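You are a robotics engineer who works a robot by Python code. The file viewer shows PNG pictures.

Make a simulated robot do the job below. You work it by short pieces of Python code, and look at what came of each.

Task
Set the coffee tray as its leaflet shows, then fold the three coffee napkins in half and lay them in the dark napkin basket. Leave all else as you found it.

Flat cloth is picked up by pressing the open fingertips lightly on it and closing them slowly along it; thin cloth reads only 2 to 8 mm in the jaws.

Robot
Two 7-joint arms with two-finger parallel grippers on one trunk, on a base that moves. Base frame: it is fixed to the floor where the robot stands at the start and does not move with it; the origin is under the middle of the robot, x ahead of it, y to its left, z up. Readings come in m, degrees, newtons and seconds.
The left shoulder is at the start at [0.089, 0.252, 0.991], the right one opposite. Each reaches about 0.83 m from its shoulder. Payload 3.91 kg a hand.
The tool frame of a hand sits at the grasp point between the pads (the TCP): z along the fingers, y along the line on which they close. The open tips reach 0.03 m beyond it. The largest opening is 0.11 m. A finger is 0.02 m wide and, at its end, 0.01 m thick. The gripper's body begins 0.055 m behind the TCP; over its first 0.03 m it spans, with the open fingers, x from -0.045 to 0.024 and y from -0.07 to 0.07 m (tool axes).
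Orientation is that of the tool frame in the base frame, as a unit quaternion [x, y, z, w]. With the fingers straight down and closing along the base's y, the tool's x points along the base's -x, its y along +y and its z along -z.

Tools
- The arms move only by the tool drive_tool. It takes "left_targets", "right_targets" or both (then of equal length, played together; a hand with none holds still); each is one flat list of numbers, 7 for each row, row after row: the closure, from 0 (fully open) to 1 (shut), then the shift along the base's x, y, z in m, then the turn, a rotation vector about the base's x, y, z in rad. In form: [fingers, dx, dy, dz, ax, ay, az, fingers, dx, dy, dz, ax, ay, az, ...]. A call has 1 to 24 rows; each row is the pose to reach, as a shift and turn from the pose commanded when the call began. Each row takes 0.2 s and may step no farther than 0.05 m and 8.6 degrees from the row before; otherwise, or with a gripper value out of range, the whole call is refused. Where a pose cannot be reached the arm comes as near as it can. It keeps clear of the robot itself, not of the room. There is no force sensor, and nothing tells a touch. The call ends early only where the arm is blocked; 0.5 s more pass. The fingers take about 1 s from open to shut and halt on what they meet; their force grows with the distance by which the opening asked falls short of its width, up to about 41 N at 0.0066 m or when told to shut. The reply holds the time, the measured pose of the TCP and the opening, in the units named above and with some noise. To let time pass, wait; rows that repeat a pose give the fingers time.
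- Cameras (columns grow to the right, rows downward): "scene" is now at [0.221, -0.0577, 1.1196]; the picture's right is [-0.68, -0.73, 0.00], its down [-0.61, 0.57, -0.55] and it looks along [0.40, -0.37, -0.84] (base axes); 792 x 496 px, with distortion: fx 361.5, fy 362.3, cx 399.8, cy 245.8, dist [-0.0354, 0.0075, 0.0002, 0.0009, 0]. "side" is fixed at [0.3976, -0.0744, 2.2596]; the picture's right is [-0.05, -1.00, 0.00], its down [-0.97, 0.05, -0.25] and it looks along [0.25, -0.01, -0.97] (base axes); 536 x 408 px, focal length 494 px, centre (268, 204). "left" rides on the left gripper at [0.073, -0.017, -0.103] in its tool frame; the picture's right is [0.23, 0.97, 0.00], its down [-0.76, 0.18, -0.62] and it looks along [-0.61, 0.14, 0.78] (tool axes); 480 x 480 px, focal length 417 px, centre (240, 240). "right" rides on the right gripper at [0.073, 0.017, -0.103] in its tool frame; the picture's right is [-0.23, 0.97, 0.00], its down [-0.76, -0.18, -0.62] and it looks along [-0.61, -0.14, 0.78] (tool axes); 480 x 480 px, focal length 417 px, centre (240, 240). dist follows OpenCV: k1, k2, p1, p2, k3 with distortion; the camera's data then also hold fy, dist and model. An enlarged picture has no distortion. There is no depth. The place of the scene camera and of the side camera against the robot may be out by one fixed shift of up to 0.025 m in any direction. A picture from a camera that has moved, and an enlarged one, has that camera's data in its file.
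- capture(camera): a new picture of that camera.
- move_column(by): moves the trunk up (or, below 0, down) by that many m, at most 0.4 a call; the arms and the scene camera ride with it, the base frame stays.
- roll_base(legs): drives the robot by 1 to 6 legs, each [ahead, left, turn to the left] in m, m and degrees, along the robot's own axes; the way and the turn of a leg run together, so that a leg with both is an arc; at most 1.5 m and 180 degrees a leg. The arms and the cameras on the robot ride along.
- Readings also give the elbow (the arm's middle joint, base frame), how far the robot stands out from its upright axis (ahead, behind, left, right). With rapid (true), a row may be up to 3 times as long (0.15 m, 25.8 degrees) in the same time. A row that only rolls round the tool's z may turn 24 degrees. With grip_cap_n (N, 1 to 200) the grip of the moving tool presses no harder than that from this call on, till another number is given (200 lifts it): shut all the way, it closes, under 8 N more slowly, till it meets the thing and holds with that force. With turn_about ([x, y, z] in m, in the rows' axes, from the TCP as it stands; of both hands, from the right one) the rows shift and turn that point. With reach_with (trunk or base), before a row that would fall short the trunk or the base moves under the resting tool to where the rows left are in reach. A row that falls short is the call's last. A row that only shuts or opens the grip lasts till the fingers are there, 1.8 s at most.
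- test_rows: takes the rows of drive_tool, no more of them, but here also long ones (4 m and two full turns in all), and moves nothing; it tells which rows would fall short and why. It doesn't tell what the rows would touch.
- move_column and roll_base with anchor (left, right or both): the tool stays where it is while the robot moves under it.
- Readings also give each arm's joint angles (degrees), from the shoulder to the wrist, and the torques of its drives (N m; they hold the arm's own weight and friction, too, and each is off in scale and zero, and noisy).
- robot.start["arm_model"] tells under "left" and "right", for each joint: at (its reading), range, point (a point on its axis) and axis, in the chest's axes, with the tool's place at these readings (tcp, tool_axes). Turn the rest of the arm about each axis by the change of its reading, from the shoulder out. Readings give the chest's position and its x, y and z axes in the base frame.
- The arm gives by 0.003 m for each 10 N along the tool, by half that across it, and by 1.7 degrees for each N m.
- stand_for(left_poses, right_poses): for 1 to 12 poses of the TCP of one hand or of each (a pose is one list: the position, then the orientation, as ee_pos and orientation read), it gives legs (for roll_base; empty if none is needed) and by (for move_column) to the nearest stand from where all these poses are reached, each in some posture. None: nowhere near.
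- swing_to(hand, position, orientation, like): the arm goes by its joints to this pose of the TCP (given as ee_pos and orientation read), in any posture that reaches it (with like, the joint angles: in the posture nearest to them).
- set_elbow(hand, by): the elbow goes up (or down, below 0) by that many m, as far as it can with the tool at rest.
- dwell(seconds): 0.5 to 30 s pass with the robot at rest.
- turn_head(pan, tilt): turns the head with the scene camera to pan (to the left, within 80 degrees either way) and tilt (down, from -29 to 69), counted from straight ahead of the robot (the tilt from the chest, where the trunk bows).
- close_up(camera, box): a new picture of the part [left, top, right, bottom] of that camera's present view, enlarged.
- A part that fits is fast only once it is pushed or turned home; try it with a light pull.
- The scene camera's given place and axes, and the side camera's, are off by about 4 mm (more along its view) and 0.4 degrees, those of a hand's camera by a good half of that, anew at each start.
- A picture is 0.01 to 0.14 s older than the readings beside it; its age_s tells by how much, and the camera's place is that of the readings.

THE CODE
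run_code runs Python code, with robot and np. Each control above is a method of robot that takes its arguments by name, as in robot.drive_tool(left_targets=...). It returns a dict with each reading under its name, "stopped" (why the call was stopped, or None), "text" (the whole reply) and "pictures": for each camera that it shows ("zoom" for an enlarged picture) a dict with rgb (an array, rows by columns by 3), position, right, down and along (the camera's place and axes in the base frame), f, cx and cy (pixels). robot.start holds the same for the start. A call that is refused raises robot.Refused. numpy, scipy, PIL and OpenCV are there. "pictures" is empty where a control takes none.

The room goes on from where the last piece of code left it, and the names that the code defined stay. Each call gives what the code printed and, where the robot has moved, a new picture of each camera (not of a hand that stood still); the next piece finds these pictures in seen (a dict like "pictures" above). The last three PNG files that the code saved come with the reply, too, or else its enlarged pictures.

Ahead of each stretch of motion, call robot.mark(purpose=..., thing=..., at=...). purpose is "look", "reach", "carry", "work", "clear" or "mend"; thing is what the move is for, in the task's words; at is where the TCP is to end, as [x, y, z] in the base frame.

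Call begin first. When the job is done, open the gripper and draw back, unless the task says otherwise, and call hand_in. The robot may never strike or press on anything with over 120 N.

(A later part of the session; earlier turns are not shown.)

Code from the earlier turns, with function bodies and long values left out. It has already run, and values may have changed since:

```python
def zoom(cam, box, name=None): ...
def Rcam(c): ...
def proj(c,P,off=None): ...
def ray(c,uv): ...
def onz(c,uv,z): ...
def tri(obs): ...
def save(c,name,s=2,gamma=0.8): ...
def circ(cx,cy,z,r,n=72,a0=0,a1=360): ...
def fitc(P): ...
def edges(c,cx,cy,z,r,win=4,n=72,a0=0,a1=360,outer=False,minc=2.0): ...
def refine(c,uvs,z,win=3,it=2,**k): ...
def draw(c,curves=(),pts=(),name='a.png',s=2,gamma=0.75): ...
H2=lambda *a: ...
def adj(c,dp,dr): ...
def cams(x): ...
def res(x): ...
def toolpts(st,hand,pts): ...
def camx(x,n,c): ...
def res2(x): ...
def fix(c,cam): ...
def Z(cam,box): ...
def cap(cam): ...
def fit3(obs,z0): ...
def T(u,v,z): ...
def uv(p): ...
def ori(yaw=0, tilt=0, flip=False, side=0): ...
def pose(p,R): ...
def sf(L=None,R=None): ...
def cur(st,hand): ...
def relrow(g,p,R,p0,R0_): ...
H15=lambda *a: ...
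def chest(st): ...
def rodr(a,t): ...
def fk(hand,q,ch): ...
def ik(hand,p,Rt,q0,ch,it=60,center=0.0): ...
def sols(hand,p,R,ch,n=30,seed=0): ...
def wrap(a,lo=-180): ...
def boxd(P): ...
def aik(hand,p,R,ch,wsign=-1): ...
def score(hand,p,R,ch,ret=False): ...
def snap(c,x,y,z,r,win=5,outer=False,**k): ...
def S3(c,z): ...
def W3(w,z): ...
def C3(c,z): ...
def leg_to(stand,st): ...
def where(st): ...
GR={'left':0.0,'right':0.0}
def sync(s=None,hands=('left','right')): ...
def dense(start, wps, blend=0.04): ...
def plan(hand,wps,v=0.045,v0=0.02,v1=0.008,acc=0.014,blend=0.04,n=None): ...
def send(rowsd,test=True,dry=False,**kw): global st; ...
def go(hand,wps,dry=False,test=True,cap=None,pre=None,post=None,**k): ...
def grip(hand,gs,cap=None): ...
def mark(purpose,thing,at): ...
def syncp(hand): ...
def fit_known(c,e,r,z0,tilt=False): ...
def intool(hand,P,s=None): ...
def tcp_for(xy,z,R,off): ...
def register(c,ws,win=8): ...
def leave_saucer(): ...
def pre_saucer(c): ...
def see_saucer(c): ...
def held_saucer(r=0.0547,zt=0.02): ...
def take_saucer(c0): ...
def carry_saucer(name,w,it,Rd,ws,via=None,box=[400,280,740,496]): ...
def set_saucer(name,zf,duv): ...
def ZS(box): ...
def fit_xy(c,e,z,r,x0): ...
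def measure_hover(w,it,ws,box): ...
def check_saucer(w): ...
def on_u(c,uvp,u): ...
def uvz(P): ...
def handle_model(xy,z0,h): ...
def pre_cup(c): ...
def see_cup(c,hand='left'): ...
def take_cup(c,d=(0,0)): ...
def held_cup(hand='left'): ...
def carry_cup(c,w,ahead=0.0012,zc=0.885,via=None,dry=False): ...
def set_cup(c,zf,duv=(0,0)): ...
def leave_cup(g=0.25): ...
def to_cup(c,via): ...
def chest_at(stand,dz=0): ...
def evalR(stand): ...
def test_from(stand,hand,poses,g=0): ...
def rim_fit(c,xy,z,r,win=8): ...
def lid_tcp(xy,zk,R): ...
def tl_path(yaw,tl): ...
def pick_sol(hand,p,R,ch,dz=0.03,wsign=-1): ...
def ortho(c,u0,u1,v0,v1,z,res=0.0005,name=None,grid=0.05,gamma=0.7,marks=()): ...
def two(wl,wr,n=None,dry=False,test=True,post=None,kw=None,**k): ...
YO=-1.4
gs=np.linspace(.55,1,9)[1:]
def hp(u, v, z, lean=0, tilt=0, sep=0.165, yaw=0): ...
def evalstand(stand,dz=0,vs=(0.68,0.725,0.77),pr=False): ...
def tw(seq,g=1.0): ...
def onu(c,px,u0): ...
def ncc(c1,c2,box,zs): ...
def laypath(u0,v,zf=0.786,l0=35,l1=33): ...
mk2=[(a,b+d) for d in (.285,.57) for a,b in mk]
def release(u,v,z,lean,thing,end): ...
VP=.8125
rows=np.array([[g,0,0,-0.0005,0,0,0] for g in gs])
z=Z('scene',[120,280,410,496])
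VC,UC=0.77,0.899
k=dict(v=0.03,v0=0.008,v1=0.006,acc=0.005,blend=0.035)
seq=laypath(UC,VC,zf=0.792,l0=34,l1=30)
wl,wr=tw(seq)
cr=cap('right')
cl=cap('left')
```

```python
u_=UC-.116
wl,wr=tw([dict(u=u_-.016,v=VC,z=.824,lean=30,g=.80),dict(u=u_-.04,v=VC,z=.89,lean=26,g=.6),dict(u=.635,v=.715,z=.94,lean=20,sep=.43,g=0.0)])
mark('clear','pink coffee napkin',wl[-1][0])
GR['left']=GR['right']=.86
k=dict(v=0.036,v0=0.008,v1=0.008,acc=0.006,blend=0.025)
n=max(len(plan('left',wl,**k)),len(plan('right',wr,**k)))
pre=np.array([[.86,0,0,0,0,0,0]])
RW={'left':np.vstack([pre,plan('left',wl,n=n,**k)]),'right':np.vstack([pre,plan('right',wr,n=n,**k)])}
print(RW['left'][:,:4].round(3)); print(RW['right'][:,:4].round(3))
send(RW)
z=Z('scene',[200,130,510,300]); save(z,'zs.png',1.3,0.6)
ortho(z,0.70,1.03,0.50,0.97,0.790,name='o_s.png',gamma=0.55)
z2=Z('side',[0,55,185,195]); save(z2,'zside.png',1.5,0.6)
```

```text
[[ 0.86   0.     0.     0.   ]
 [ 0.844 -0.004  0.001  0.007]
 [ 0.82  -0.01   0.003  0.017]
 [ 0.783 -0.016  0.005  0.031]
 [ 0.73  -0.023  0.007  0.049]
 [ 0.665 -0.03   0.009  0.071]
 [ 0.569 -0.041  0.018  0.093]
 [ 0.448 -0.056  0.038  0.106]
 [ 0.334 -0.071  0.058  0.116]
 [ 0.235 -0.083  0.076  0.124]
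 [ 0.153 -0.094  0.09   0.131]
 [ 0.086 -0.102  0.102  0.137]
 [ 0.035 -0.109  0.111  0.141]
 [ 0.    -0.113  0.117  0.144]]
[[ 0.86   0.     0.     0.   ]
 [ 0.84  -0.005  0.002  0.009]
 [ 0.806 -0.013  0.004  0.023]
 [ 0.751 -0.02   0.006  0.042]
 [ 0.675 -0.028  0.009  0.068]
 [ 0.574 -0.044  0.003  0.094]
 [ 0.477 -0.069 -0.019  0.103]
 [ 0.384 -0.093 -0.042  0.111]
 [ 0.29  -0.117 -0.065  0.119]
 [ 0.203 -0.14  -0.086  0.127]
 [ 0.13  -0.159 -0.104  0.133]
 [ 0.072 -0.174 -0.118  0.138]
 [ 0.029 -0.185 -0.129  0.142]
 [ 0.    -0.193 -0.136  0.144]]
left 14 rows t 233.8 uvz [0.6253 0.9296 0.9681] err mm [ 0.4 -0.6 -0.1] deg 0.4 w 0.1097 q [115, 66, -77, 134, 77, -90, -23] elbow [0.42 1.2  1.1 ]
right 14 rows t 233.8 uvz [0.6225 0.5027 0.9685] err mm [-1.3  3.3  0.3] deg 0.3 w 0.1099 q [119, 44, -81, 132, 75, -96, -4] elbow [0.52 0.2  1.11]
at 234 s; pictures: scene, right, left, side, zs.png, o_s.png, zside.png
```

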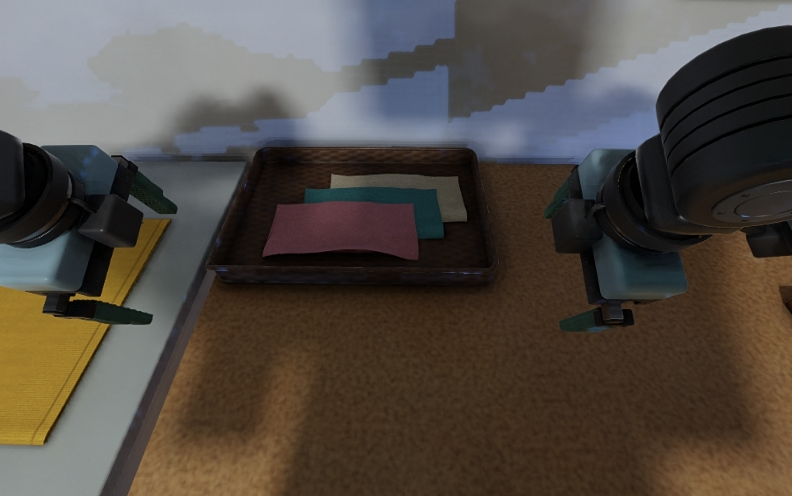

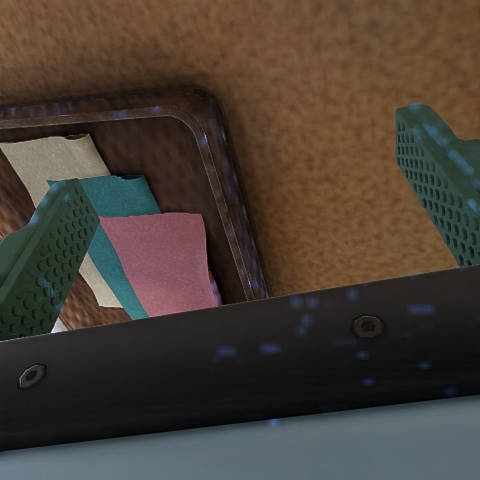

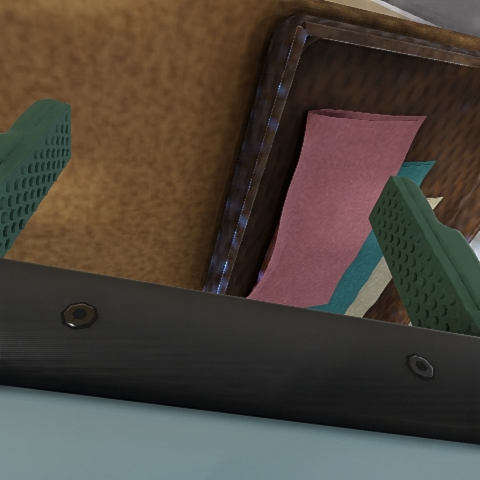

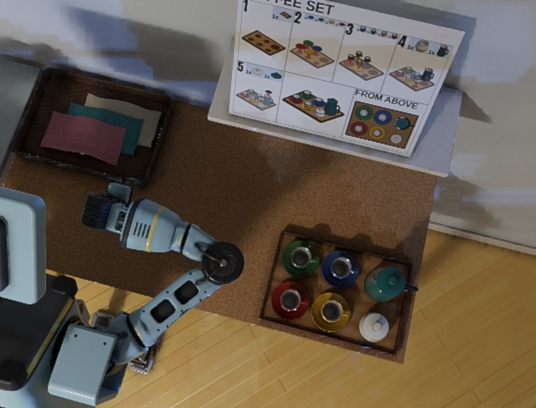

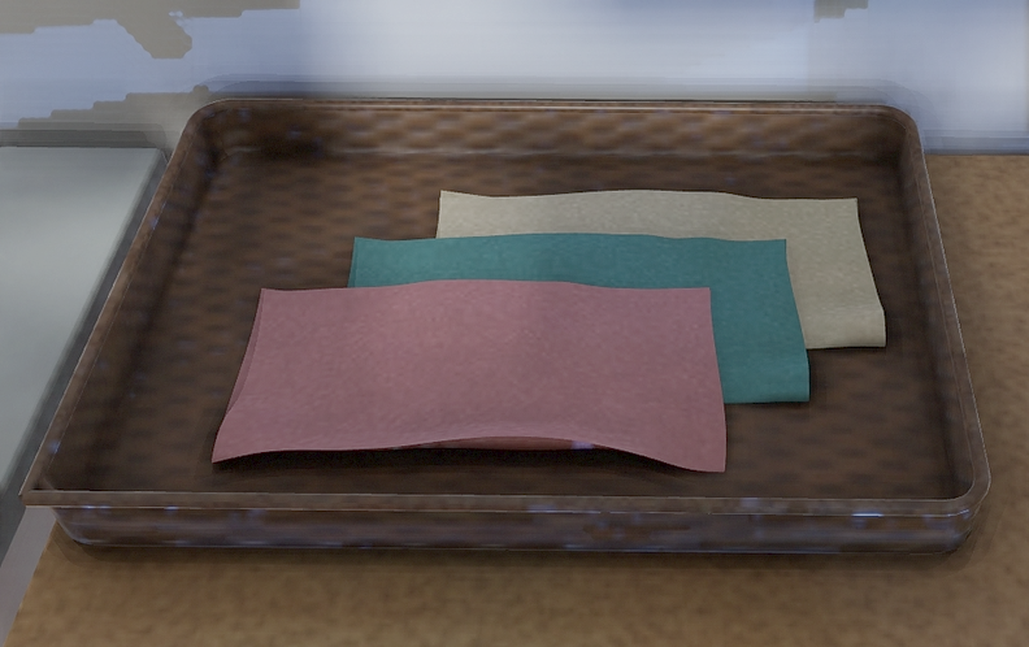

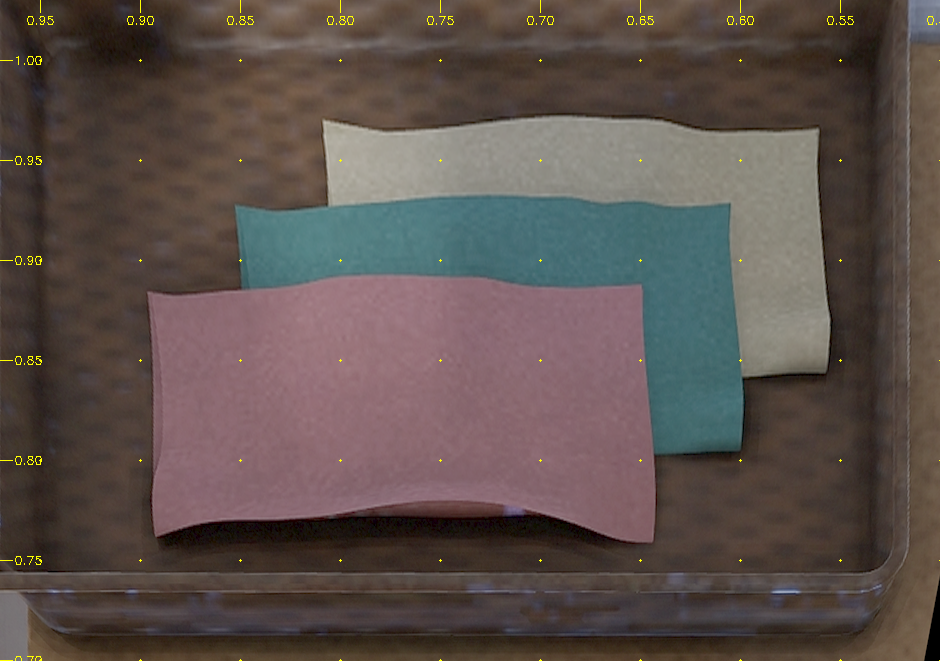

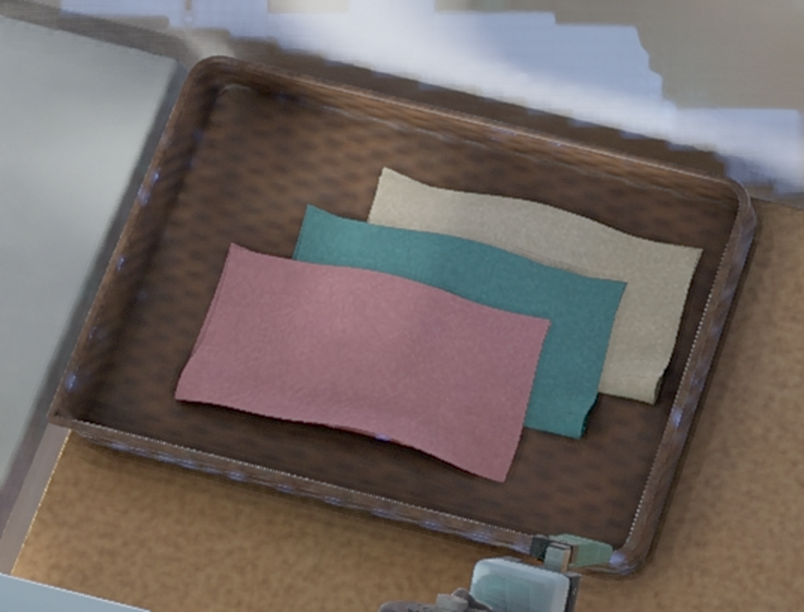

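```python
a=Z('side',[245,215,435,370]); save(a,'f_tray.png',1.6,0.6)
b=Z('side',[225,0,470,165]); save(b,'f_leaf.png',1.7,1.0)
c=Z('left',[240,80,460,320]); save(c,'f_l.png',1.5,0.6)
```

```text
at 234 s; pictures: f_tray.png, f_leaf.png, f_l.png
```

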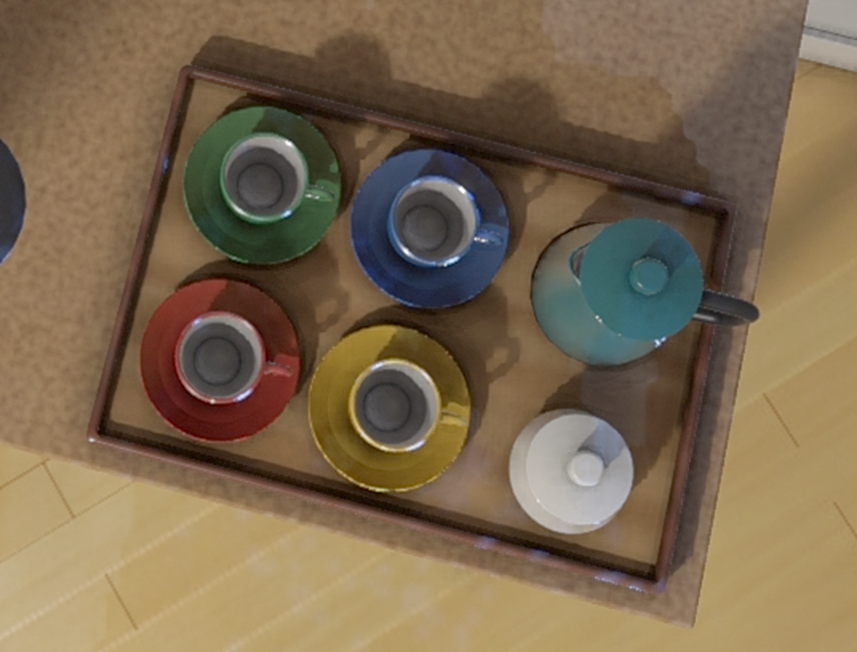

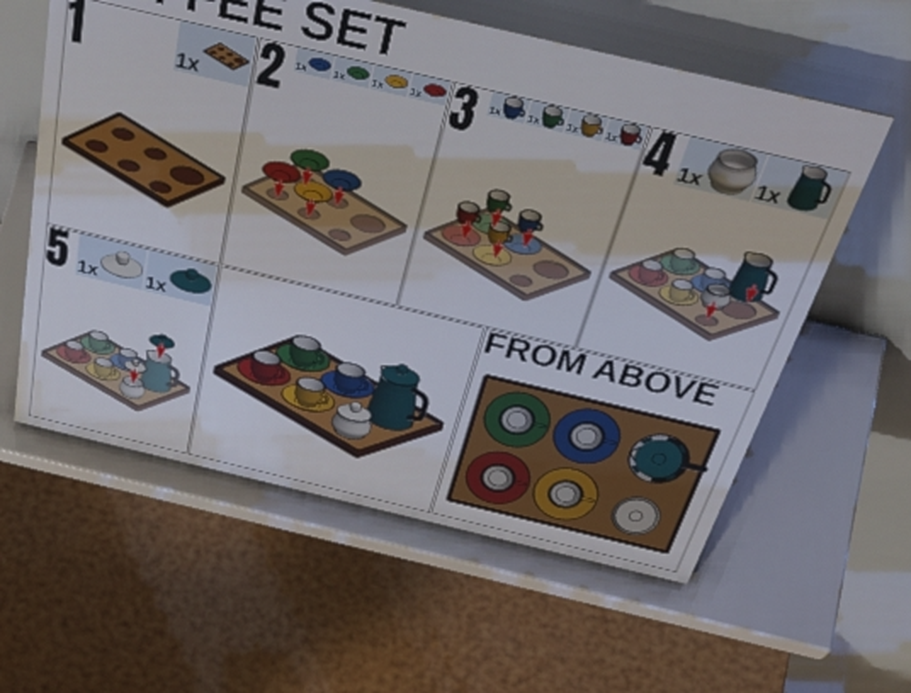

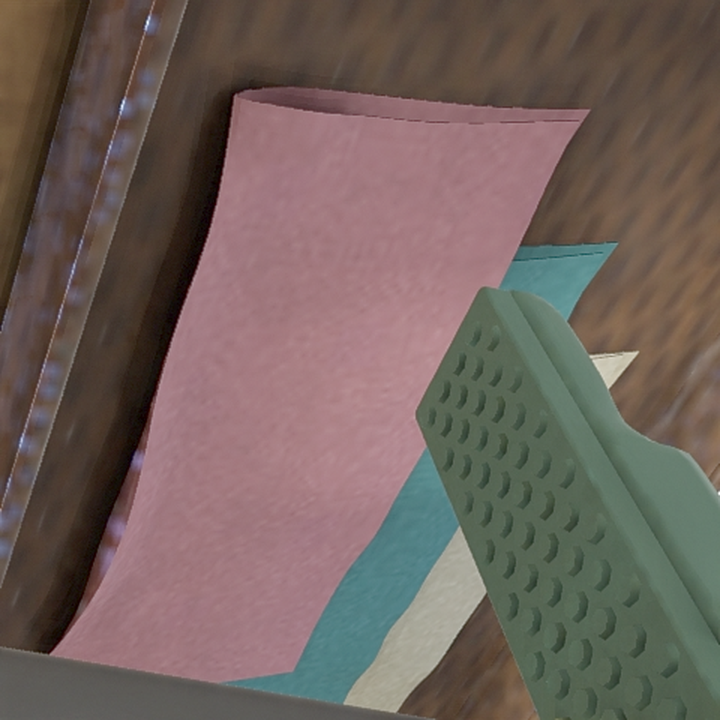

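Request:
hand_in()

```text
Handed in.
```

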